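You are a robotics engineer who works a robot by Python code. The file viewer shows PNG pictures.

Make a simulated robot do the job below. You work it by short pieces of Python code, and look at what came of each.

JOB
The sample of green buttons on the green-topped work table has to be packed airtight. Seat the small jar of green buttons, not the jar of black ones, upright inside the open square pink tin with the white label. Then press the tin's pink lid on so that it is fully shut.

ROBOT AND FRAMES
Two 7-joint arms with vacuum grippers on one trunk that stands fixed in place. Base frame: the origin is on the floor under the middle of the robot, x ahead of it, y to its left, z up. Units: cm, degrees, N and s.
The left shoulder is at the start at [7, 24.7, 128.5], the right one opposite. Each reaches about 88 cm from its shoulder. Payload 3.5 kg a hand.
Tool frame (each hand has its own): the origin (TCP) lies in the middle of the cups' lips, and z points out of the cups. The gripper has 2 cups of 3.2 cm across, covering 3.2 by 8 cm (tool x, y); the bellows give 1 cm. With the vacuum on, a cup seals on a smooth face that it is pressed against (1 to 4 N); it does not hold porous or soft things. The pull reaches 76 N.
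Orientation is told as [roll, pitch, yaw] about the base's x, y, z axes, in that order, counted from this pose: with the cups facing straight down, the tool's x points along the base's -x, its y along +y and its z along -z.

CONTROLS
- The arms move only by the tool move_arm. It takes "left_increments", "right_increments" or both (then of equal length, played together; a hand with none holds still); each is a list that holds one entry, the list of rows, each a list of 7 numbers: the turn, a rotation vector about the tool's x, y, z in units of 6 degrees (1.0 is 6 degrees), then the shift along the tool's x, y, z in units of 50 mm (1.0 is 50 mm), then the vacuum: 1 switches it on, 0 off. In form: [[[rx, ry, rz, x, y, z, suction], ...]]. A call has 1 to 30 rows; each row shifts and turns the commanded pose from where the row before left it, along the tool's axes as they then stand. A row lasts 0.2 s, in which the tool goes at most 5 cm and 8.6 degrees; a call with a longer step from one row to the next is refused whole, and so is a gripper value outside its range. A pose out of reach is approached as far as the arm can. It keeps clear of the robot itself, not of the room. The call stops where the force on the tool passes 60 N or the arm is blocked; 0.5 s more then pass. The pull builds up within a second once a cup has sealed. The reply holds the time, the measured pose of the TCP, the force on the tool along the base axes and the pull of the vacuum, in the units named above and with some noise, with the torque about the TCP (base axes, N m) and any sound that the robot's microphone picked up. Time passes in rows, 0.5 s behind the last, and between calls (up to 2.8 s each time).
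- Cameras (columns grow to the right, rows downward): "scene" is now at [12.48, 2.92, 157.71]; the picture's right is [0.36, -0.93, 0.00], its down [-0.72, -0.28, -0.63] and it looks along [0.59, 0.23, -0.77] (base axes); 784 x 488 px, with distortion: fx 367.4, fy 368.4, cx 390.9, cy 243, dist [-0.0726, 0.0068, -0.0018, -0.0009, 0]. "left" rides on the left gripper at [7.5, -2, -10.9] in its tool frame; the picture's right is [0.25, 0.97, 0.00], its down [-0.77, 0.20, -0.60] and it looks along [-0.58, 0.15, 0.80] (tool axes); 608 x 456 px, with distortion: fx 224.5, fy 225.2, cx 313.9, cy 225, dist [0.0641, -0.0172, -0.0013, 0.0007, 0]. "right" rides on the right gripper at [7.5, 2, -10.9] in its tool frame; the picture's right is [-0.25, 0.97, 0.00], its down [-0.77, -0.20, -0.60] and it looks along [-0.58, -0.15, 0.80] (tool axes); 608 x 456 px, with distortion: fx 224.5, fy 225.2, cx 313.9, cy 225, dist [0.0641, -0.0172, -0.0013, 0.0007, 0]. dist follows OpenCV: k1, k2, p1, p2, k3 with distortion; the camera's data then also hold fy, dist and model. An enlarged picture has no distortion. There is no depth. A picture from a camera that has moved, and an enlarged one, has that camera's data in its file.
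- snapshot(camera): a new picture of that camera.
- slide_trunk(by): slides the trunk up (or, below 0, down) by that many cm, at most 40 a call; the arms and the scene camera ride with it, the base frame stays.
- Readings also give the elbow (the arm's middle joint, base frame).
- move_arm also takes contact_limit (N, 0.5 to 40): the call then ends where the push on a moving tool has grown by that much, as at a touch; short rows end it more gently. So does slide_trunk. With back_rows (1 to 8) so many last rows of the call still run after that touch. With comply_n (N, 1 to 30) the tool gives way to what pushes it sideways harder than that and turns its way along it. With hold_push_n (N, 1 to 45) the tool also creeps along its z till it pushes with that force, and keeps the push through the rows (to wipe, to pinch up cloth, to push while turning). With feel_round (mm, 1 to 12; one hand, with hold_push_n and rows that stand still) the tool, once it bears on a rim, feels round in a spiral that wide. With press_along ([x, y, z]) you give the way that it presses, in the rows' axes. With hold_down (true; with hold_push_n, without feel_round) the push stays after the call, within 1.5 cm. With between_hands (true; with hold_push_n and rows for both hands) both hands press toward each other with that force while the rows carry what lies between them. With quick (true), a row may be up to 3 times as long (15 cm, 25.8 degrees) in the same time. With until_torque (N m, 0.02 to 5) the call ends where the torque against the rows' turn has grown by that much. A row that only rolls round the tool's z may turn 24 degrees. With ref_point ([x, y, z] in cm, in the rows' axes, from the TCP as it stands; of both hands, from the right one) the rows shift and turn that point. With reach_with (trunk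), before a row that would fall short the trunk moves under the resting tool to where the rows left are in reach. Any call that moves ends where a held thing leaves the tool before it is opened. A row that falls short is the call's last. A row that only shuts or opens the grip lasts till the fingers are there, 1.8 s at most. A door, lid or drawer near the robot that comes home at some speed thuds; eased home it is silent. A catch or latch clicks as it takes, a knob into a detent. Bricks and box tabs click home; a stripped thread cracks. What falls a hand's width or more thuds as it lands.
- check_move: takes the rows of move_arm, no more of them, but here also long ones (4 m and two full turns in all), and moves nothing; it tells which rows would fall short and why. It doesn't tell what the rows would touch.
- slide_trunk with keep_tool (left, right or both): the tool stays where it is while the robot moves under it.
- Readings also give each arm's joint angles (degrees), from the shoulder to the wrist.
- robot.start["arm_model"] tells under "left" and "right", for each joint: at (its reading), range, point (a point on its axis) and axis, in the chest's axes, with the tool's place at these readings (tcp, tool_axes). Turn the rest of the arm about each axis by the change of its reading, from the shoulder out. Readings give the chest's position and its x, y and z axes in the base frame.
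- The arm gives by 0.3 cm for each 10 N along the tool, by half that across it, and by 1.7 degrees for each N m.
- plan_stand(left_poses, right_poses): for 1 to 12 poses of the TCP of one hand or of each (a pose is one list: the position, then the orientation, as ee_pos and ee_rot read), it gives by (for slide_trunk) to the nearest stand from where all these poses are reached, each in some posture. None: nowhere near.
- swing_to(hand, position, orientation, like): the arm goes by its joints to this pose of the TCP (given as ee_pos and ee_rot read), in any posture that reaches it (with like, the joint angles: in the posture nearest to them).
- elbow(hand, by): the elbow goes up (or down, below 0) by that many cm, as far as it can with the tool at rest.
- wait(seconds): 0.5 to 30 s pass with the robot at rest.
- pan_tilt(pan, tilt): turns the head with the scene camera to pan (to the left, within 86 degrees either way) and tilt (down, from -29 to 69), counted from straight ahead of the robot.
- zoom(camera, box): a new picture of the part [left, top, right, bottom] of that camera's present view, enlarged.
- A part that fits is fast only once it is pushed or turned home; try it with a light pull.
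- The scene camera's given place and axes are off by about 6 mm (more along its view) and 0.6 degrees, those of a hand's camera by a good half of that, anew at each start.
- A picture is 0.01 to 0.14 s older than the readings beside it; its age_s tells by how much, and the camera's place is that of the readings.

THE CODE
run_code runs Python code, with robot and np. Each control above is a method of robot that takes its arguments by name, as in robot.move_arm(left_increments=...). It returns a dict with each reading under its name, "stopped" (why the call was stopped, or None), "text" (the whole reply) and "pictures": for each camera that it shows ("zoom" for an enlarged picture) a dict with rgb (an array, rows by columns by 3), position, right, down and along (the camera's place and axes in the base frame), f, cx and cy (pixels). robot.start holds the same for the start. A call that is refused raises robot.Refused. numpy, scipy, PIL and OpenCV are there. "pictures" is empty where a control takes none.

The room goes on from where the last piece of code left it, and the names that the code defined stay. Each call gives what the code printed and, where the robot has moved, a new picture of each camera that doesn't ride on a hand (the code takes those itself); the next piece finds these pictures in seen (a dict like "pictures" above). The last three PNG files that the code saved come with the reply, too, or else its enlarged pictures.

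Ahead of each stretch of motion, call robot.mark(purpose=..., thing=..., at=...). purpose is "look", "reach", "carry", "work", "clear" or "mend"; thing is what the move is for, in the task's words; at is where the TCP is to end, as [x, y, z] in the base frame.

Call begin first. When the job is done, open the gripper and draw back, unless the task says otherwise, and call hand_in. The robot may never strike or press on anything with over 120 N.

Request:
begin()

```text
The code runs in /workdir/runs/start0.
clock: 0.0
left_ee_pos: [38.21, 46.62, 117.15]
left_ee_rot: [0.1, 0.0, -0.1]
left_contact_force: [-0.1, 0.1, 0.4]
left_wrist_torque: [-0.01, 0.0, 0.0]
left_pull: 0.1
left_joint angles: [143.8, -6.2, -59.5, 121.3, -42.3, -34.7, -25.3]
left_elbow: [29.25, 23.14, 156.2]
right_ee_pos: [45.93, 0.23, 126.56]
right_ee_rot: [0.0, 0.0, 0.0]
right_contact_force: [-0.6, 0.2, -0.1]
right_wrist_torque: [-0.03, -0.02, -0.01]
right_pull: 0.0
right_joint angles: [141.3, 2.6, 65.7, 94.6, 63.8, -49.4, 2.5]
right_elbow: [30.24, -23.5, 155.78]
trunk travel left (down, up): [-78.1, 5.9]
chest position: [0.05, 0.02, 128.49]
chest axes: [[1.0, -0.0002, -0.0001], [0.0002, 1.0, -0.0001], [0.0001, 0.0001, 1.0]]
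head pan, tilt: [21.3, 50.7]
at 0 s; pictures: scene
```

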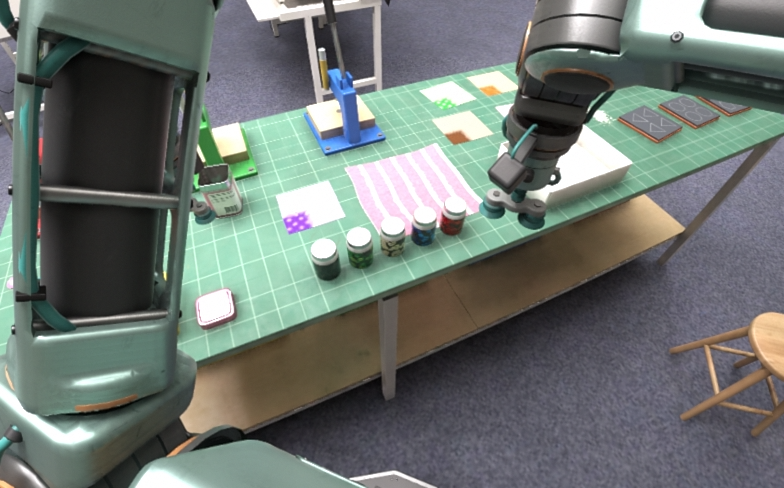

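```python
from PIL import Image
import cv2, json
def save(p,name):
    Image.fromarray(p['rgb']).save(name)
print(robot.start.keys())
S0=robot.start['pictures']['scene']
print({k:v for k,v in S0.items() if k!='rgb'})
z1=robot.zoom(camera='scene',box=[290,180,490,300]); 
print(z1['text'])
Z1=z1['pictures']['zoom']; print({k:v for k,v in Z1.items() if k!='rgb'}, Z1['rgb'].shape)
save(Z1,'z1.png')
Z2=robot.zoom(camera='scene',box=[150,140,320,350])['pictures']['zoom']; save(Z2,'z2.png')
L0=robot.snapshot(camera='left')['pictures']['left']; save(L0,'l0.png')
print({k:v for k,v in L0.items() if k!='rgb'})
print(robot.start['arm_model'])
```

```text
dict_keys(['stopped', 'text', 'clock', 'left_ee_pos', 'left_ee_rot', 'left_contact_force', 'left_wrist_torque', 'left_pull', 'left_joint angles', 'left_elbow', 'right_ee_pos', 'right_ee_rot', 'right_contact_force', 'right_wrist_torque', 'right_pull', 'right_joint angles', 'right_elbow', 'trunk travel left (down, up)', 'chest position', 'chest axes', 'head pan, tilt', 'pictures', 'arm_model'])
{'position': array([ 12.48,   2.92, 157.71]), 'right': array([ 0.3638, -0.9315,  0.    ]), 'down': array([-0.7211, -0.2816, -0.633 ]), 'along': array([ 0.5897,  0.2302, -0.7741]), 'f': 367.4, 'cx': 390.9, 'cy': 243.0, 'fy': 368.4, 'dist': array([-0.0726,  0.0068, -0.0018, -0.0009,  0.    ]), 'model': 'radial', 'age_s': 0.047}
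3.89 times; it has an f, cx and cy of its own
{'position': array([ 12.48,   2.92, 157.71]), 'right': array([ 0.3638, -0.9315,  0.    ]), 'down': array([-0.7211, -0.2816, -0.633 ]), 'along': array([ 0.5897,  0.2302, -0.7741]), 'f': 1429.4, 'cx': 395.2, 'cy': 255.5, 'age_s': 0.047} (488, 784, 3)
{'position': array([ 30.59,  44.67, 128.03]), 'right': array([-2.519e-01,  9.677e-01,  7.000e-04]), 'down': array([0.7704, 0.2001, 0.6055]), 'along': array([ 0.5858,  0.153 , -0.7959]), 'f': 224.5, 'cx': 313.9, 'cy': 225.0, 'fy': 225.2, 'dist': array([ 0.0641, -0.0172, -0.0013,  0.0007,  0.    ]), 'model': 'radial', 'age_s': 0.02}
{'left': {'at': [143.77, -6.24, -59.46, 121.27, -42.3, -34.65, -25.32], 'range': [[-66.0, 170.0], [-23.0, 147.0], [-147.0, 147.0], [2.0, 144.0], [-84.0, 84.0], [-115.0, 115.0], [-172.0, 172.0]], 'point': [[6.98, 17.41, 0.01], [6.98, 24.66, 0.01], [13.28, 23.49, 8.6], [29.41, 23.44, 27.96], [34.1, 44.71, 14.15], [38.09, 46.6, 7.76], [38.09, 46.6, 2.26]], 'axis': [[0.0, -1.0, -0.0001], [-0.8067, -0.0001, 0.591], [-0.5875, 0.1087, -0.8019], [-0.6622, 0.5051, 0.5536], [0.7436, 0.3515, 0.5688], [0.4274, -0.9041, 0.0], [-0.0002, -0.0001, 1.0]], 'slides': [False, False, False, False, False, False, False], 'tcp': [38.1, 46.6, -11.24], 'tool_axes': [[-1.0, 0.0003, -0.0002], [0.0003, 1.0, 0.0001], [0.0002, 0.0001, -1.0]]}, 'right': {'at': [141.35, 2.61, 65.72, 94.63, 63.84, -49.43, 2.5], 'range': [[-66.0, 170.0], [-23.0, 147.0], [-147.0, 147.0], [2.0, 144.0], [-84.0, 84.0], [-115.0, 115.0], [-172.0, 172.0]], 'point': [[6.98, -17.43, 0.01], [6.98, -24.68, 0.01], [13.67, -25.17, 8.37], [30.35, -23.48, 27.18], [39.94, -0.06, 22.21], [45.83, 0.2, 17.15], [45.83, 0.2, 11.65]], 'axis': [[0.0, -1.0, -0.0001], [0.781, 0.0001, -0.6245], [0.6239, -0.0457, 0.7802], [-0.7002,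 0.4107, 0.5839], [-0.6498, -0.028, -0.7596], [0.0434, -0.9991, -0.0004], [0.0, 0.0004, -1.0]], 'slides': [False, False, False, False, False, False, False], 'tcp': [45.83, 0.2, -1.85], 'tool_axes': [[-1.0, 0.0002, 0.0], [0.0002, 1.0, 0.0004], [0.0, 0.0004, -1.0]]}}
at 0 s; pictures: z1.png, z2.png, l0.png
```

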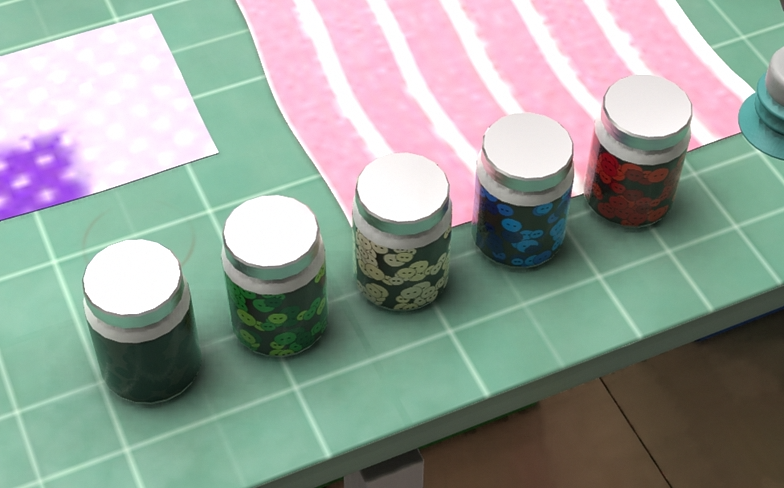

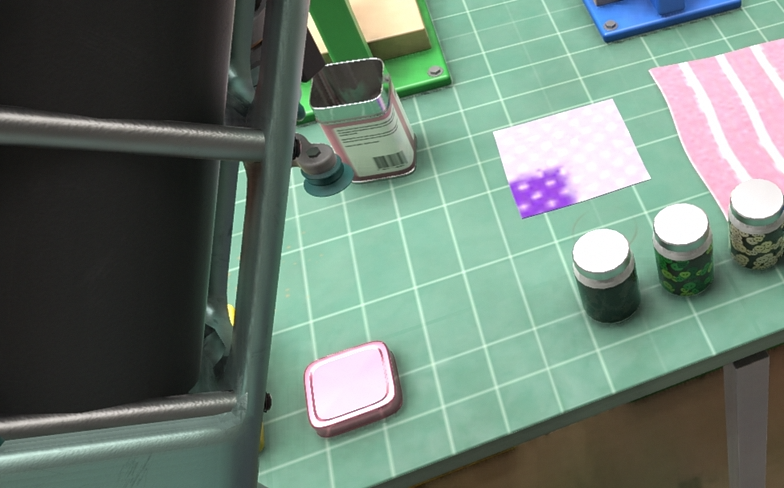

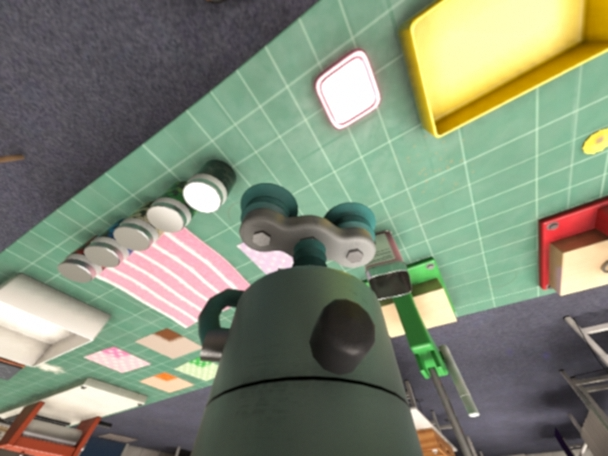

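```python
R0=robot.snapshot(camera='right')['pictures']['right']; save(R0,'r0.png')
ZT=robot.zoom(camera='scene',box=[180,150,280,230])['pictures']['zoom']; save(ZT,'zt.png')
ZL=robot.zoom(camera='scene',box=[170,270,270,345])['pictures']['zoom']; save(ZL,'zl.png')
for p in (ZT,ZL): print({k:v for k,v in p.items() if k!='rgb'})
```

```text
{'position': array([ 12.48,   2.92, 157.71]), 'right': array([ 0.3638, -0.9315,  0.    ]), 'down': array([-0.7211, -0.2816, -0.633 ]), 'along': array([ 0.5897,  0.2302, -0.7741]), 'f': 2186.0, 'cx': 1367.9, 'cy': 565.5, 'age_s': 0.047}
{'position': array([ 12.48,   2.92, 157.71]), 'right': array([ 0.3638, -0.9315,  0.    ]), 'down': array([-0.7211, -0.2816, -0.633 ]), 'along': array([ 0.5897,  0.2302, -0.7741]), 'f': 2293.0, 'cx': 1484.1, 'cy': -169.7, 'age_s': 0.047}
at 0 s; pictures: r0.png, zt.png, zl.png
```

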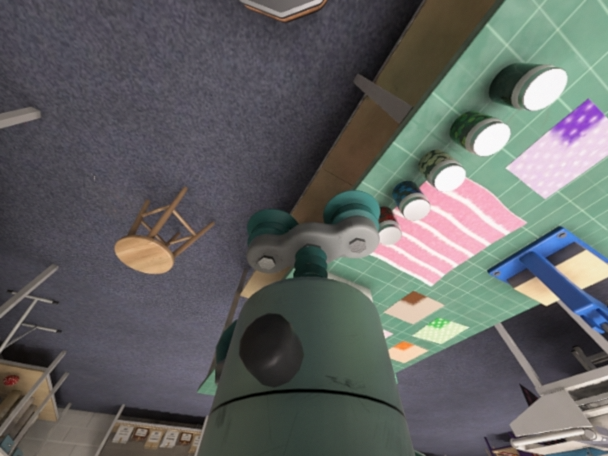

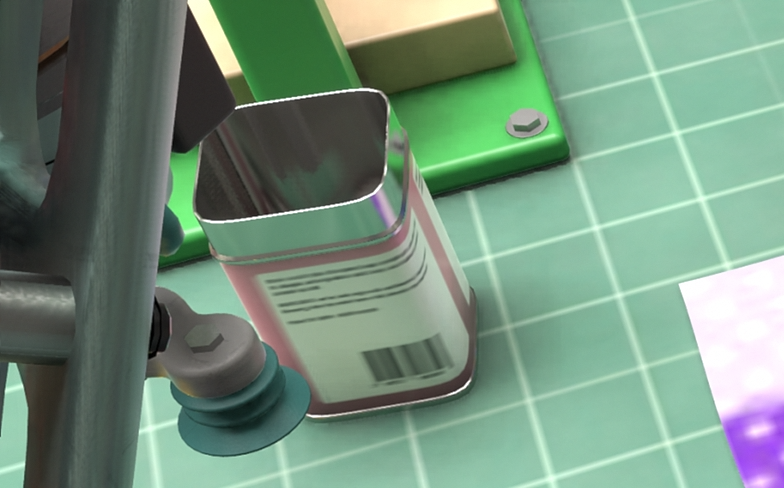

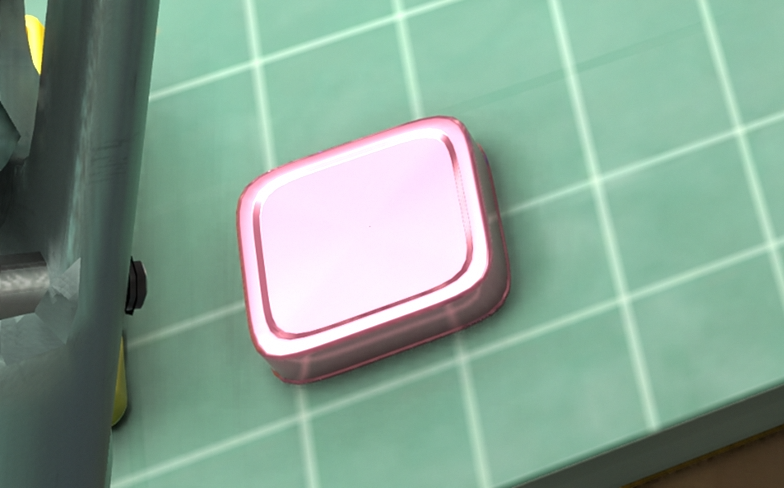

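```python
def ray(p,u,v):
    if 'dist' in p and p.get('dist') is not None:
        K=np.array([[p['f'],0,p['cx']],[0,p.get('fy',p['f']),p['cy']],[0,0,1]])
        x,y=cv2.undistortPointsIter(np.array([[[u,v]]],float),K,np.array(p['dist'],float),None,None,(3,100,1e-9))[0,0]
    else:
        x=(u-p['cx'])/p['f']; y=(v-p['cy'])/p.get('fy',p['f'])
    d=x*np.array(p['right'])+y*np.array(p['down'])+np.array(p['along'])
    return np.array(p['position'],float), d/np.linalg.norm(d)
def onz(p,u,v,z):
    o,d=ray(p,u,v); return o+d*(z-o[2])/d[2]
def proj(p,X):
    X=np.atleast_2d(X)-np.array(p['position'])
    c=np.stack([X@np.array(p['right']),X@np.array(p['down']),X@np.array(p['along'])],1)
    x=c[:,0]/c[:,2]; y=c[:,1]/c[:,2]
    if 'dist' in p and p.get('dist') is not None:
        k1,k2,p1,p2,k3=p['dist']; r2=x*x+y*y; s=1+k1*r2+k2*r2**2+k3*r2**3
        x,y=x*s+2*p1*x*y+p2*(r2+2*x*x), y*s+p1*(r2+2*y*y)+2*p2*x*y
    return np.stack([x*p['f']+p['cx'],y*p.get('fy',p['f'])+p['cy']],1)
def tri(obs):
    A=np.zeros((3,3));b=np.zeros(3);rs=[ray(*o) for o in obs]
    for o,d in rs:
        M=np.eye(3)-np.outer(d,d);A+=M;b+=M@o
    X=np.linalg.solve(A,b)
    return X,[round(float(np.linalg.norm(np.cross(X-o,d))),2) for o,d in rs]
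np.set_printoptions(precision=2,suppress=True)
LZJ=robot.zoom(camera='left',box=[110,150,250,255])['pictures']['zoom']; save(LZJ,'lzj.png')
LZL=robot.zoom(camera='left',box=[290,40,410,135])['pictures']['zoom']; save(LZL,'lzl.png')
RZJ=robot.zoom(camera='right',box=[410,55,580,195])['pictures']['zoom']; save(RZJ,'rzj.png')
```

```text
at 0 s; pictures: lzj.png, lzl.png, rzj.png
```

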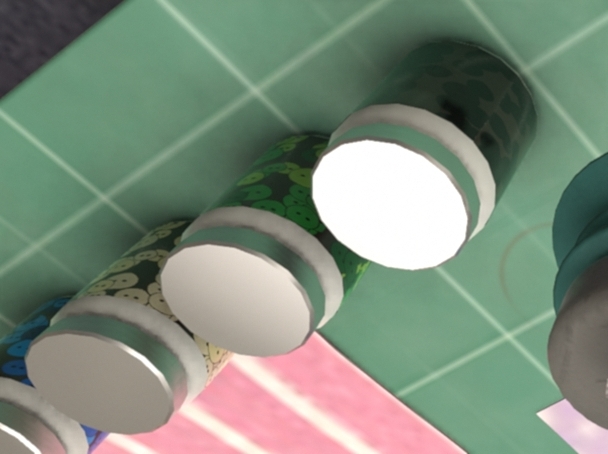

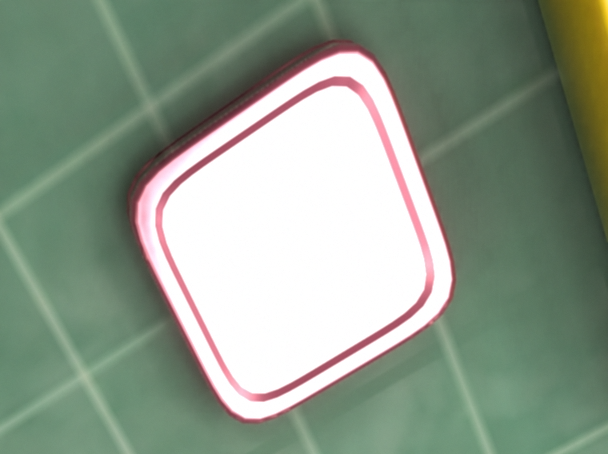

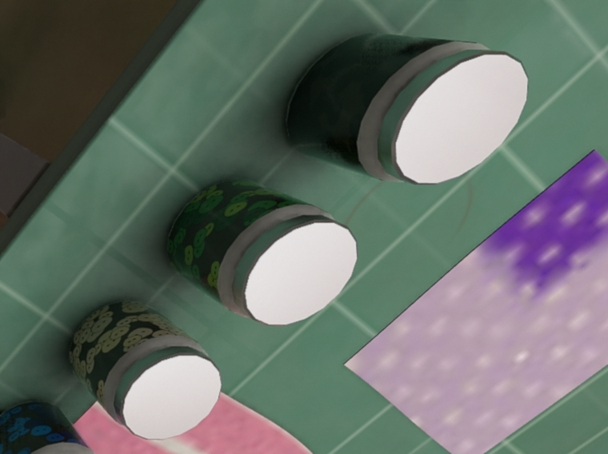

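```python
print('green',tri([(Z1,271,230),(LZJ,237,299),(RZJ,300,272)]))
print('black',tri([(Z1,132,277),(LZJ,390,204),(RZJ,461,118)]))
print('cream',tri([(Z1,402,187),(LZJ,98,382),(RZJ,171,397)]))
print('lid',tri([(ZL,364,236),(LZL,295,238)]))
print('paper corner',tri([(Z1,218,152),(RZJ,346,365)]))
print('paper corner2',tri([(Z2,522,218),(RZJ,595,150),(LZJ,537,412)]))
print('grid',tri([(ZL,256,62),(LZL,0,0)]))
LZT=robot.zoom(camera='left',box=[345,220,445,310])['pictures']['zoom']; save(LZT,'lzt.png')
ZG=robot.zoom(camera='scene',box=[310,215,410,285])['pictures']['zoom']; save(ZG,'zg.png')
```

```text
green (array([57.05, 27.37, 98.5 ]), [0.24, 0.08, 0.18])
black (array([51.45, 32.98, 98.5 ]), [0.25, 0.07, 0.21])
cream (array([62.54, 21.71, 98.65]), [0.37, 0.11, 0.29])
lid (array([33.76, 50.43, 91.45]), [0.01, 0.01])
paper corner (array([69.62, 37.99, 88.3 ]), [0.23, 0.23])
paper corner2 (array([ 53.34,  39.24, 101.28]), [3.07, 1.87, 2.82])
grid (array([ 30.76,  43.  , 109.82]), [0.13, 0.13])
at 0 s; pictures: lzt.png, zg.png
```

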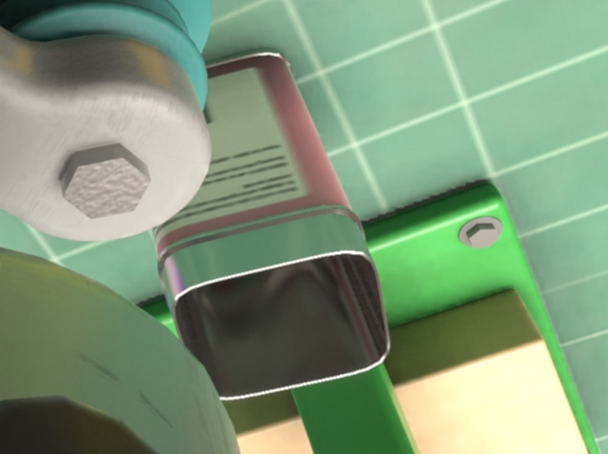

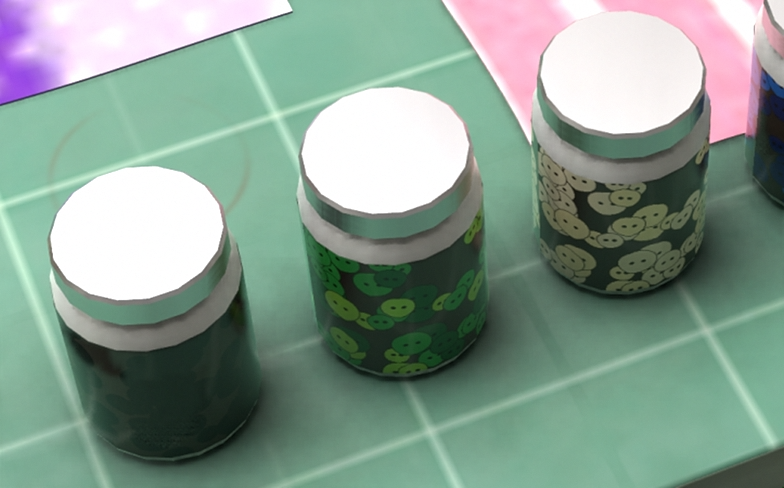

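```python
from scipy.optimize import least_squares
def sd_rs(P,cx,cy,yaw,a,b,r):
    c,s=np.cos(np.radians(yaw)),np.sin(np.radians(yaw))
    dx=P[:,0]-cx;dy=P[:,1]-cy
    q=np.abs(np.stack([c*dx+s*dy,-s*dx+c*dy],1))-np.array([a/2-r,b/2-r])
    return np.linalg.norm(np.maximum(q,0),axis=1)+np.minimum(q.max(1),0)-r
def rs_pts(cx,cy,z,yaw,a,b,r,n=8):
    pts=[]
    for k,(sx,sy) in enumerate([(1,1),(-1,1),(-1,-1),(1,-1)]):
        for t in np.linspace(0,np.pi/2,n)+k*np.pi/2:
            pts.append([sx*(a/2-r)+r*np.cos(t),sy*(b/2-r)+r*np.sin(t)])
    pts=np.array(pts);c,s=np.cos(np.radians(yaw)),np.sin(np.radians(yaw))
    return np.stack([cx+c*pts[:,0]-s*pts[:,1],cy+s*pts[:,0]+c*pts[:,1],np.full(len(pts),z)],1)
rimS=[(260,102),(300,96),(340,91),(370,89),(385,97),(388,130),(386,165),(378,190),(360,197),(320,205),(270,215),(225,222),(203,220),(194,207),(197,170)]
rimL=[(177,298),(190,287),(230,276),(280,264),(330,254),(355,253),(372,262),(381,300),(388,340),(384,360),(365,370),(320,380),(270,391),(230,398)]
def res(x):
    out=[]
    for p,pts in ((ZT,rimS),(LZT,rimL)):
        P=np.array([onz(p,u,v,x[2]) for u,v in pts]); out.append(sd_rs(P,x[0],x[1],x[3],x[4],x[4],x[5]))
    return np.concatenate(out)
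r=least_squares(res,[58,58,101,-40,7.5,1.2]); print('tin',r.x,np.abs(r.fun).max())
zt=r.x[2]
for p,pts in ((ZT,rimS),(LZT,rimL)):
    P=np.array([onz(p,u,v,zt) for u,v in pts])
    q=least_squares(lambda x:sd_rs(P,*x),[r.x[0],r.x[1],r.x[3],7.5,7.5,1.2]);print(q.x,np.abs(q.fun).max())
print('bolt',tri([(ZT,527,121),(LZT,481,234)]))
print('plate corner',tri([(ZT,569,159),(LZT,492,180)]))
print('grid near lid',tri([(ZL,256,62),(LZL,0,0)]))
for z in (88,88.5,89,89.5):
    print(z,[onz(ZL,*q,z)[:2] for q in [(256,62),(401,16),(597,181),(624,299),(463,359),(305,416)]],[onz(LZL,*q,z)[:2] for q in [(150,105),(84,374),(2,213)]])
# jar
for q in [(301,150),(471,150),(386,87),(386,213)]: print(onz(ZG,*q,98.5))
```

```text
tin [ 58.72  65.64 102.62 -51.69   6.86 -18.49] 0.569200675595841
[ 58.5   65.32 -53.32   6.98   6.93   1.32] 0.08474958382631614
[ 58.82  65.94 -55.23   6.78   6.85   1.27] 0.05906932433787837
bolt (array([-215.24, -239.82,  406.99]), [4.75, 4.75])
plate corner (array([-69.18, -80.13, 251.91]), [4.62, 4.62])
grid near lid (array([ 30.76,  43.  , 109.82]), [0.13, 0.13])
88 [array([39.26, 61.2 ]), array([42.84, 57.6 ]), array([39.59, 46.74]), array([36.08, 43.2 ]), array([32.29, 46.87]), array([28.75, 50.39])] [array([31.95, 45.76]), array([39.49, 45.58]), array([35.69, 42.12])]
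88.5 [array([39.07, 60.78]), array([42.62, 57.21]), array([39.39, 46.43]), array([35.91, 42.91]), array([32.15, 46.56]), array([28.64, 50.05])] [array([31.94, 45.75]), array([39.38, 45.57]), array([35.62, 42.15])]
89 [array([38.88, 60.36]), array([42.4 , 56.81]), array([39.2 , 46.11]), array([35.74, 42.62]), array([32.  , 46.24]), array([28.52, 49.71])] [array([31.92, 45.74]), array([39.27, 45.56]), array([35.56, 42.18])]
89.5 [array([38.69, 59.95]), array([42.19, 56.42]), array([39. , 45.8]), array([35.57, 42.33]), array([31.86, 45.93]), array([28.4 , 49.37])] [array([31.9 , 45.72]), array([39.16, 45.55]), array([35.49, 42.21])]
[55.84 29.85 98.5 ]
[57.72 25.04 98.5 ]
[59.11 28.5  98.5 ]
[54.54 26.43 98.5 ]
at 0 s; pictures: none, as the robot has not moved
```

```python
from scipy.spatial.transform import Rotation as Rot
from scipy import ndimage as ndi
def tiles(cam,boxes):
    return [robot.zoom(camera=cam,box=list(map(int,b)))['pictures']['zoom'] for b in boxes]
TS=tiles('scene',[[160,230,400,380],[160,110,400,260],[330,150,570,300],[330,50,570,200],[544,70,784,220]])
TL=tiles('left',[[230,0,430,150],[230,110,430,260],[400,60,600,210],[380,180,580,330],[80,60,280,210],[0,180,200,330]])
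TR=tiles('right',[[408,0,608,150],[408,120,608,270],[340,230,540,380]])
G=dict(o=np.array([31.9,45.75]),yaw=-45.5,s=5.0,z=89.5)
def gpt(G,i,j):
    c,s=np.cos(np.radians(G['yaw'])),np.sin(np.radians(G['yaw']))
    i=np.asarray(i,float);j=np.asarray(j,float)
    s2=G.get('s2',G['s'])
    return np.stack([G['o'][0]+G['s']*c*i-s2*s*j,G['o'][1]+G['s']*s*i+s2*c*j,np.full(i.shape,G['z'])],-1)
def rect(p,G,ir,jr,n=20):
    I,J=np.meshgrid(np.arange(ir[0]*n,ir[1]*n+1)/n,np.arange(jr[0]*n,jr[1]*n+1)/n)
    uv=proj(p,gpt(G,I,J).reshape(-1,3)).reshape(I.shape+(2,)).astype(np.float32)
    return cv2.remap(p['rgb'],uv[...,0],uv[...,1],cv2.INTER_LINEAR)
for nm,T in (('s',TS),('l',TL),('r',TR)):
    im=None
    for p in T:
        a=rect(p,G,(-6,12),(-2,10),40)
        im=a if im is None else np.where((ndi.minimum_filter(im.sum(2),3)==0)[...,None],a,im)
    im=np.ascontiguousarray(im)
    for i in range(0,im.shape[1],40):
        for j in range(0,im.shape[0],40): cv2.circle(im,(i,j),1,(255,0,0),-1)
    Image.fromarray(im[::-1]).save(f'rect_{nm}.png')
```

```text
at 0 s; pictures: rect_s.png, rect_l.png, rect_r.png
```

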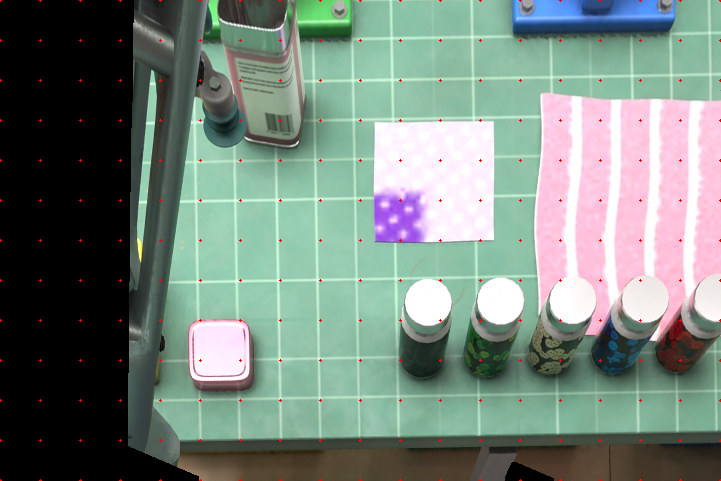

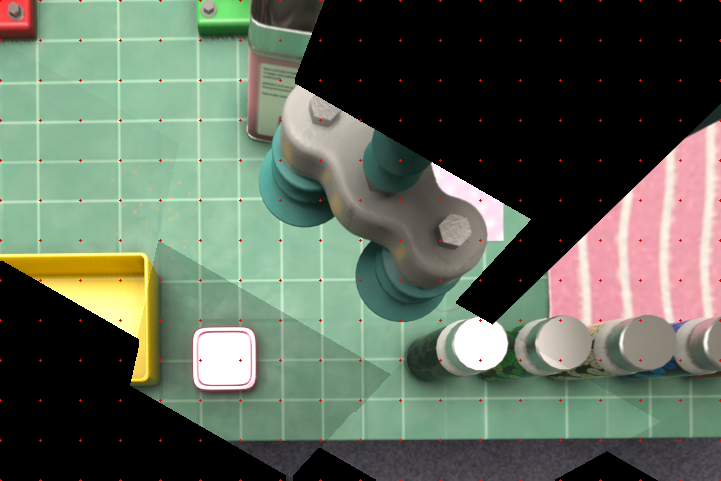

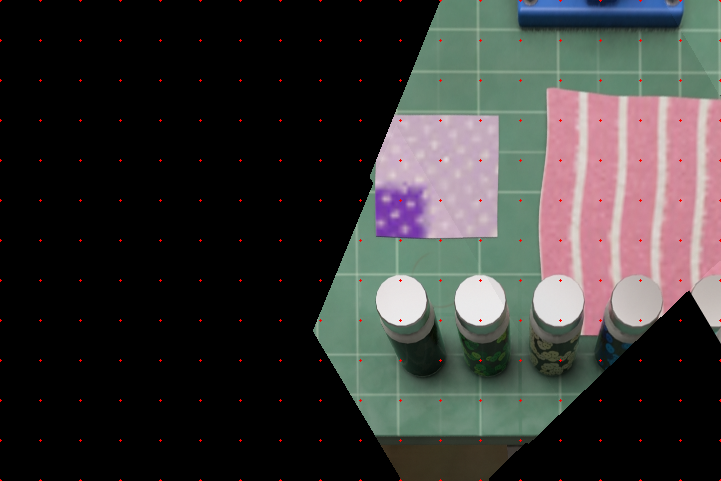

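```python
def crossings(p,G,ir=(-10,26),jr=(-1,14),search=0.35,thr=0.62):
    n=40; out=[]
    t=np.arange(-12,13); g=np.exp(-t**2/(2*1.3**2)); T=np.maximum(g[None,:],g[:,None]).astype(np.float32)
    H,W=p['rgb'].shape[:2]; gray=p['rgb'].astype(np.float32)
    m=12+int(search*n)
    d=np.arange(-m,m+1)/n
    for i in range(*ir):
        for j in range(*jr):
            X=gpt(G,i,j)
            if (X-p['position'])@p['along']<5: continue
            c=proj(p,X)[0]
            if not(0<c[0]<W and 0<c[1]<H): continue
            I,J=np.meshgrid(i+d,j+d)
            uv=proj(p,gpt(G,I,J).reshape(-1,3)).reshape(I.shape+(2,)).astype(np.float32)
            if uv.min()<0 or uv[...,0].max()>W-1 or uv[...,1].max()>H-1: continue
            a=cv2.remap(gray,uv[...,0],uv[...,1],cv2.INTER_LINEAR)
            sc=cv2.matchTemplate(np.ascontiguousarray(a[...,0]),T,cv2.TM_CCOEFF_NORMED)
            y,x=np.unravel_index(sc.argmax(),sc.shape)
            if sc[y,x]<thr or x in(0,sc.shape[1]-1) or y in (0,sc.shape[0]-1): continue
            b=a[y:y+25,x:x+25]
            if (b[...,1]>b[...,0]+5).mean()<0.98: continue
            dx=(sc[y,x-1]-sc[y,x+1])/(2*(sc[y,x-1]-2*sc[y,x]+sc[y,x+1])); dy=(sc[y-1,x]-sc[y+1,x])/(2*(sc[y-1,x]-2*sc[y,x]+sc[y+1,x]))
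            ii=i+(x+dx+12-m)/n; jj=j+(y+dy+12-m)/n
            Y=gpt(G,ii,jj)-p['position']
            c=np.array([Y@p['right'],Y@p['down'],Y@p['along']]); out.append((i,j,c/np.linalg.norm(c),sc[y,x]))
    return out
G=dict(o=np.array([31.9,45.75]),yaw=-45.1,s=5.05,z=89.5)
OB={}
for nm,T in (('s',TS),('l',TL),('r',TR)):
    OB[nm]=sum([crossings(p,G,thr=0.75) for p in T],[]); print(nm,len(OB[nm]))
def camR(p): 
    M=np.stack([p['right'],p['down'],p['along']],1); U,_,V=np.linalg.svd(M); return U@V
def corr(p,e):
    R=camR(p); q=dict(p); q['position']=np.array(p['position'])+R@e[:3]
    R2=R@Rot.from_rotvec(np.radians(e[3:6])).as_matrix()
    q['right'],q['down'],q['along']=R2[:,0],R2[:,1],R2[:,2]; return q
P0={'s':S0,'l':L0,'r':R0}
def gres(p,ob,G):
    I=np.array([o[0] for o in ob]);J=np.array([o[1] for o in ob]);D=np.array([o[2] for o in ob])
    Y=(gpt(G,I,J)-p['position'])@camR(p); Y/=np.linalg.norm(Y,axis=1)[:,None]
    return (Y-D)
def unpack(x): return dict(o=x[:2],yaw=x[2],s=x[3],s2=x[4],z=x[5]),{'s':x[6:12],'l':x[12:18],'r':x[18:24]}
def res(x):
    G,E=unpack(x); out=[]
    for k in 'slr':
        out.append(gres(corr(P0[k],E[k]),OB[k],G).ravel()/0.0006)
        sg=np.array([.35,.35,.6,.35,.35,.35])*(1 if k=='s' else .55)
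        out.append(E[k]/sg)
    return np.concatenate(out)
r=least_squares(res,np.r_[31.9,45.75,-45.1,5.05,5.05,89.5,np.zeros(18)],loss='soft_l1',f_scale=2)
G1,E1=unpack(r.x); print(G1,E1)
for k in 'slr':
    e=np.linalg.norm(gres(corr(P0[k],E1[k]),OB[k],G1),axis=1); print(k,np.median(e)*1000,e.max()*1000)
print(np.sqrt(np.diag(np.linalg.inv(r.jac.T@r.jac))))
```

```text
s 63
l 41
r 38
{'o': array([31.92, 45.81]), 'yaw': np.float64(-44.92598054186055), 's': np.float64(5.0293472619888036), 's2': np.float64(5.0080467147129335), 'z': np.float64(89.58358210709136)} {'s': array([ 0.15, -0.22, -1.19, -0.12,  0.34,  0.3 ]), 'l': array([-0.05,  0.05,  0.11,  0.2 ,  0.34,  0.15]), 'r': array([ 0.05, -0.16,  0.07, -0.27, -0.15, -0.31])}
s 0.8138726464053425 1.464269295441341
l 1.4036271536417984 3.255898779045721
r 1.010556014104842 2.7294144937447795
[0.18 0.2  0.15 0.03 0.03 0.36 0.19 0.16 0.31 0.05 0.1  0.12 0.19 0.15
 0.24 0.05 0.09 0.12 0.17 0.16 0.23 0.05 0.11 0.12]
at 0 s; pictures: none, as the robot has not moved
```

```python
ZR=robot.zoom(camera='scene',box=[460,165,570,240])['pictures']['zoom']; save(ZR,'zr.png')
LZC=robot.zoom(camera='left',box=[225,165,395,292])['pictures']['zoom']; save(LZC,'lzc.png')
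RZC=robot.zoom(camera='right',box=[230,170,400,297])['pictures']['zoom']; save(RZC,'rzc.png')
```

```text
at 0 s; pictures: zr.png, lzc.png, rzc.png
```

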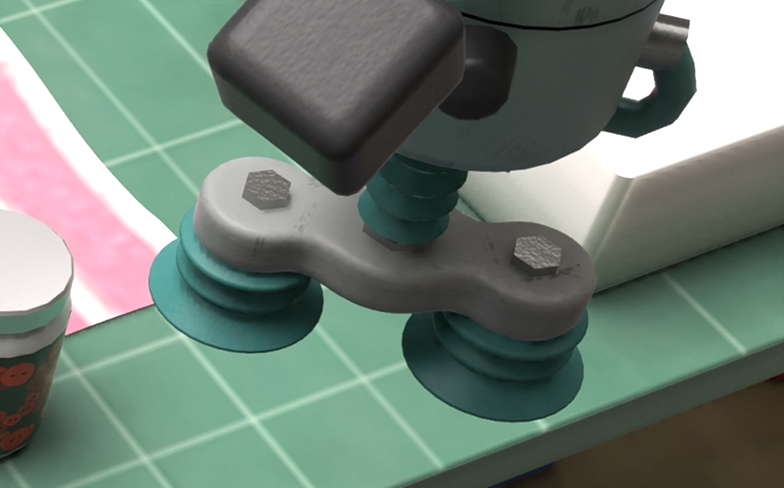

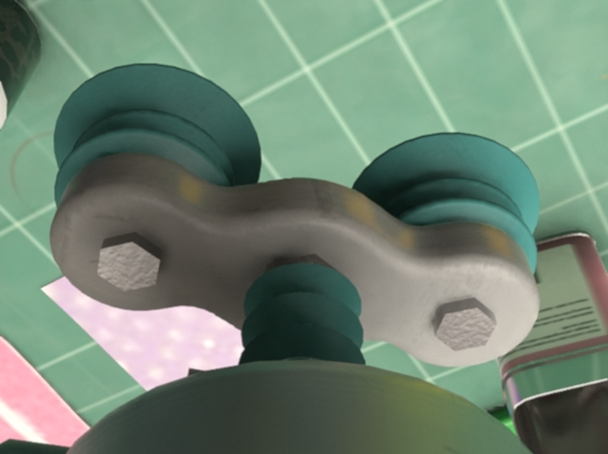

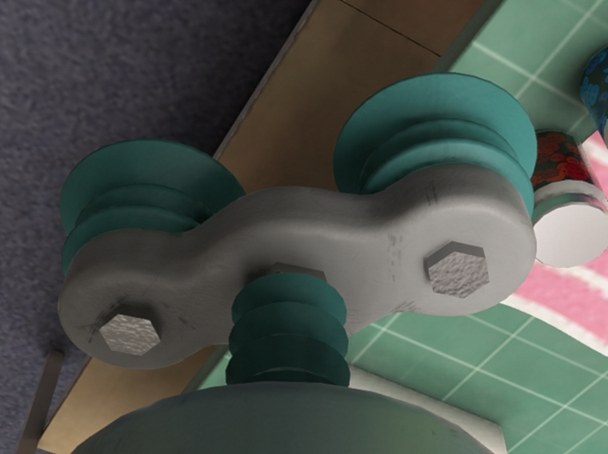

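```python
RD=np.diag([-1.,1,-1])
def toolR(rot): return Rot.from_euler('xyz',rot,degrees=True).as_matrix()@RD
def rotof(R): return Rot.from_matrix(R@RD).as_euler('xyz',degrees=True)
st=robot.start
PL0,RL0=np.array(st['left_ee_pos']),toolR(st['left_ee_rot']); PR0,RR0=np.array(st['right_ee_pos']),toolR(st['right_ee_rot'])
def snap_edge(p,pts,nrm,w=5,sig=0.8):
    im=ndi.gaussian_filter(p['rgb'].astype(float),(sig,sig,0)); out=[]
    for q,n in zip(pts,nrm):
        t=np.arange(-w,w+.01,.25); xy=np.array(q)[None]+t[:,None]*np.array(n)[None]
        v=np.stack([ndi.map_coordinates(im[...,c],[xy[:,1],xy[:,0]],order=1,mode='nearest') for c in range(3)],1)
        g=np.linalg.norm(np.gradient(ndi.gaussian_filter1d(v,2,axis=0),axis=0),axis=1); out.append(xy[g.argmax()])
    return np.array(out)
def refine(p,pts,c,w=3):
    pts=np.array(pts,float); n=pts-np.array(c); n/=np.linalg.norm(n,axis=1)[:,None]; return snap_edge(p,pts,n,w)
lips=[('s',ZR,PR0,RR0,2.4,refine(ZR,[(165,249),(152,268),(150,290),(163,318),(190,339),(220,350),(255,352),(290,344),(312,327),(323,303)],(236,290))),
('s',ZR,PR0,RR0,-2.4,refine(ZR,[(408,322),(403,345),(414,376),(440,401),(475,416),(510,421),(545,416),(570,401),(583,375)],(493,358))),
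('s',ZT,PL0,RL0,-2.4,refine(ZT,[(178,420),(185,440),(205,453),(230,457),(260,452),(290,436),(307,411),(308,388)],(244,410))),
('l',LZC,PL0,RL0,-2.4,refine(LZC,[(54,140),(62,108),(85,82),(115,67),(150,64),(190,72),(225,93),(250,123),(261,160)],(157,150))),
('l',LZC,PL0,RL0,2.4,refine(LZC,[(358,178),(380,153),(410,138),(445,132),(485,138),(515,155),(533,180),(539,205)],(445,205))),
('r',RZC,PR0,RR0,2.4,refine(RZC,[(333,165),(342,132),(367,101),(400,81),(440,72),(480,77),(510,94),(530,120)],(435,160))),
('r',RZC,PR0,RR0,-2.4,refine(RZC,[(59,205),(66,180),(85,157),(115,143),(150,140),(185,145),(215,160),(238,185)],(152,210)))]
def lipres(l,E,rad=1.6,z0=0):
    k,p,P,R,y,pts=l; q=corr(p,E[k]); out=[]
    for u,v in pts:
        o,d=ray(q,u,v); o=R.T@(o-P); d=R.T@d; X=o+d*(z0-o[2])/d[2]; out.append(X[:2])
    out=np.array(out); return np.linalg.norm(out-[0,y],axis=1)-rad,out
E0={k:np.zeros(6) for k in 'slr'}
for E in (E0,E1):
    for l in lips:
        o=lipres(l,E)[1]; f=least_squares(lambda x:np.linalg.norm(o-x[:2],axis=1)-x[2],[0,l[4],1.6]); print(l[0],f.x,np.abs(f.fun).max().round(3))
    print()
Is=sorted({o[0] for k in OB for o in OB[k]}); Js=sorted({o[1] for k in OB for o in OB[k]})
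def gres2(p,ob,G,di,dj):
    I=np.array([o[0]+di.get(o[0],0) for o in ob]);J=np.array([o[1]+dj.get(o[1],0) for o in ob]);D=np.array([o[2] for o in ob])
    Y=(gpt(G,I,J)-p['position'])@camR(p); Y/=np.linalg.norm(Y,axis=1)[:,None]
    return (Y-D)
def res(x):
    G,E=unpack(x); out=[]
    di=dict(zip(Is,x[26:26+len(Is)])); dj=dict(zip(Js,x[26+len(Is):]))
    for k in 'slr':
        out.append(gres2(corr(P0[k],E[k]),OB[k],G,di,dj).ravel()/0.0004)
        sg=np.array([.35,.35,.7,.35,.35,.35])*(1 if k=='s' else .55)
        out.append(E[k]/sg)
    for l in lips: out.append(lipres(l,E,x[24],x[25])[0]/(0.1 if l[0]=='s' else 0.04))
    out.append([(x[24]-1.6)/0.03,x[25]/0.07]); out.append(x[26:]/0.02)
    return np.concatenate(out)
r=least_squares(res,np.r_[r.x[:24],1.6,0,np.zeros(len(Is)+len(Js))],loss='soft_l1',f_scale=2)
G2,E2=unpack(r.x); print(G2,E2,r.x[24:26]); DI=dict(zip(Is,r.x[26:26+len(Is)])); DJ=dict(zip(Js,r.x[26+len(Is):]))
print(r.x[26:]*50)
for k in 'slr':
    e=np.linalg.norm(gres2(corr(P0[k],E2[k]),OB[k],G2,DI,DJ),axis=1); print(k,np.median(e)*1000,e.max()*1000)
print(np.sqrt(np.diag(np.linalg.inv(r.jac.T@r.jac)))[:26])
for l in lips:
    o=lipres(l,E2)[1]; f=least_squares(lambda x:np.linalg.norm(o-x[:2],axis=1)-x[2],[0,l[4],1.6]); print(l[0],f.x,np.abs(f.fun).max().round(3))
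XBA=r.x.copy()
```

```text
s [0.5  2.63 1.6 ] 0.007
s [ 0.47 -2.03  1.6 ] 0.005
s [ 0.46 -3.13  1.6 ] 0.041
l [ 0.1  -2.62  1.64] 0.008
l [0.14 2.16 1.63] 0.003
r [-0.17  2.07  1.66] 0.014
r [-0.13 -2.75  1.66] 0.021

s [-0.02  1.95  1.65] 0.007
s [-0.04 -2.86  1.65] 0.006
s [ 0.1  -2.83  1.64] 0.042
l [ 0.1  -2.57  1.63] 0.006
l [0.12 2.18 1.63] 0.002
r [-0.04  2.1   1.63] 0.016
r [-0.04 -2.68  1.65] 0.019

{'o': array([31.94, 46.02]), 'yaw': np.float64(-45.035066839784314), 's': np.float64(5.000113610643581), 's2': np.float64(4.989170776613338), 'z': np.float64(89.94540377038363)} {'s': array([-0.31, -0.3 , -1.  , -0.06,  0.42,  0.39]), 'l': array([0.12, 0.17, 0.07, 0.12, 0.31, 0.25]), 'r': array([ 0.32, -0.24, -0.06, -0.28, -0.1 , -0.25])} [1.64 0.01]
[-0.04 -0.67  1.04 -0.3  -0.25 -0.92  1.22  0.56 -0.27 -0.78  1.28  0.68
 -0.68 -1.15  0.82  0.26 -0.54 -1.09  1.1   0.35 -0.93  0.5  -0.02  0.52
  0.16 -1.03  0.54 -0.12 -0.62 -1.07  1.15  0.62  0.11 -0.32]
s 0.1159883148231398 0.45452782922953316
l 0.13888888799285307 0.4192469302922337
r 0.09667711258959259 1.6385536602148534
[0.06 0.05 0.04 0.01 0.01 0.09 0.05 0.06 0.07 0.03 0.04 0.03 0.02 0.04
 0.07 0.03 0.03 0.04 0.02 0.04 0.07 0.02 0.05 0.03 0.01 0.07]
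s [0.01 2.38 1.65] 0.007
s [ 0.01 -2.42  1.65] 0.006
s [ 0.01 -2.43  1.64] 0.042
l [-0.01 -2.4   1.64] 0.006
l [0.   2.4  1.64] 0.002
r [-0.01  2.4   1.64] 0.015
r [-0.01 -2.4   1.65] 0.019
at 0 s; pictures: none, as the robot has not moved
```

```python
cs=lambda p:corr(p,E2['s']); cl=lambda p:corr(p,E2['l']); cr=lambda p:corr(p,E2['r'])
def blob(p,seed,thr,ch=None):
    im=p['rgb'].astype(float); g=im.min(2) if ch is None else im[...,ch]
    lab,_=ndi.label(g>thr); m=ndi.binary_fill_holes(lab==lab[seed[1],seed[0]])
    c=max(cv2.findContours(m.astype(np.uint8),cv2.RETR_EXTERNAL,cv2.CHAIN_APPROX_NONE)[0],key=len)[:,0].astype(float)
    return c
def onzs(p,pts,z):
    pts=np.asarray(pts,float)
    if p.get('dist') is not None: return np.array([onz(p,u,v,z) for u,v in pts])
    d=np.outer((pts[:,0]-p['cx'])/p['f'],p['right'])+np.outer((pts[:,1]-p['cy'])/p['f'],p['down'])+p['along']
    return p['position']+d*((z-p['position'][2])/d[:,2])[:,None]
jo=[(cs(ZG),blob(ZG,(386,150),185)),(cr(RZJ),blob(RZJ,(300,272),160))]
jo.append((cl(LZJ),refine(LZJ,[(161,285),(168,262),(190,248),(225,245),(262,256),(295,281),(311,312),(306,338),(283,353),(250,356),(210,345),(178,321)],(237,299))))
f=least_squares(lambda x:np.concatenate([np.linalg.norm(onzs(p,c,x[2])[:,:2]-x[:2],axis=1)-x[3] for p,c in jo]),[57,27.4,98.5,2.5],loss='soft_l1',f_scale=0.03); print('jar top',f.x,np.abs(f.fun).mean()); JAR=f.x
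print('jar bottom edge dist',[np.linalg.norm(onz(cs(ZG),*q,90.1)[:2]-JAR[:2]).round(2) for q in [(402,378),(350,364),(455,364)]])
for q in [(298,195),(483,185),(312,290),(489,290)]:
    o,d=ray(cs(ZG),*q); n=np.array([-d[1],d[0]]);n/=np.linalg.norm(n); print('jar radius',((o[:2]-JAR[:2])@n).round(2))
def ridge(p,pts,c,w=4):
    im=ndi.gaussian_filter(p['rgb'].astype(float).min(2),0.8); out=[]
    for q in np.array(pts,float):
        n=q-np.array(c);n/=np.linalg.norm(n); t=np.arange(-w,w+.01,.2); xy=q+t[:,None]*n
        out.append(xy[ndi.map_coordinates(im,[xy[:,1],xy[:,0]],order=3).argmax()])
    return np.array(out)
to=[(cs(ZT),ridge(ZT,rimS,(292,157),2.5)),(cl(LZT),ridge(LZT,rimL,(285,325),2.5))]
f=least_squares(lambda x:np.concatenate([sd_rs(onzs(p,c,x[2]),x[0],x[1],x[3],x[4],x[4],x[5]) for p,c in to]),[58.5,65.5,102,-54,6.9,1.3],bounds=([0,0,0,-90,5,.5],[99,99,120,0,9,2.5]));print('tin',f.x,np.abs(f.fun).max()); TIN=f.x
print(np.sqrt(np.diag(np.linalg.inv(f.jac.T@f.jac)))*0.04)
print('tin bottom',sd_rs(onzs(cs(ZT),[(320,417),(360,412),(400,406),(440,399),(463,393),(472,375)],90.25),TIN[0],TIN[1],TIN[3],TIN[4],TIN[4],TIN[5]), sd_rs(onzs(cl(LZT),[(215,64),(245,57),(270,54),(283,58)],90.25),TIN[0],TIN[1],TIN[3],TIN[4],TIN[4],TIN[5]))
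lo=[(cs(ZL),blob(ZL,(364,236),185,1)),(cl(LZL),blob(LZL,(295,238),215,1))]
def draw(p,sets,name):
    im=cv2.resize(p['rgb'],None,fx=2,fy=2,interpolation=cv2.INTER_CUBIC)
    for pts,col in sets:
        for q in pts: cv2.circle(im,(int(round((q[0]*2+.5)*16)),int(round((q[1]*2+.5)*16))),20,col,-1,cv2.LINE_AA,4)
    Image.fromarray(im).save(name)
draw(ZL,[(lo[0][1][::4],(0,0,255))],'a.png');draw(LZL,[(lo[1][1][::4],(0,0,255))],'b.png')
draw(ZT,[(proj(cs(ZT),rs_pts(TIN[0],TIN[1],z,TIN[3],TIN[4],TIN[4],TIN[5])),c) for z,c in ((TIN[2],(255,0,0)),(TIN[2]-2,(255,255,0)),(90,(0,0,255)))],'c.png')
```

```text
jar top [57.34 27.55 98.34  2.54] 0.017413731477585653
jar bottom edge dist [np.float64(2.86), np.float64(2.78), np.float64(2.97)]
jar radius 2.84
jar radius -2.96
jar radius 2.84
jar radius -2.96
tin [ 60.49  67.48 101.2  -55.64   7.25   1.42] 0.054039692062417544
[0.06 0.07 0.07 0.36 0.02 0.05]
tin bottom [0.13 0.18 0.21 0.19 0.42 0.11] [0.07 0.01 0.03 0.08]
at 0 s; pictures: a.png, b.png, c.png
```

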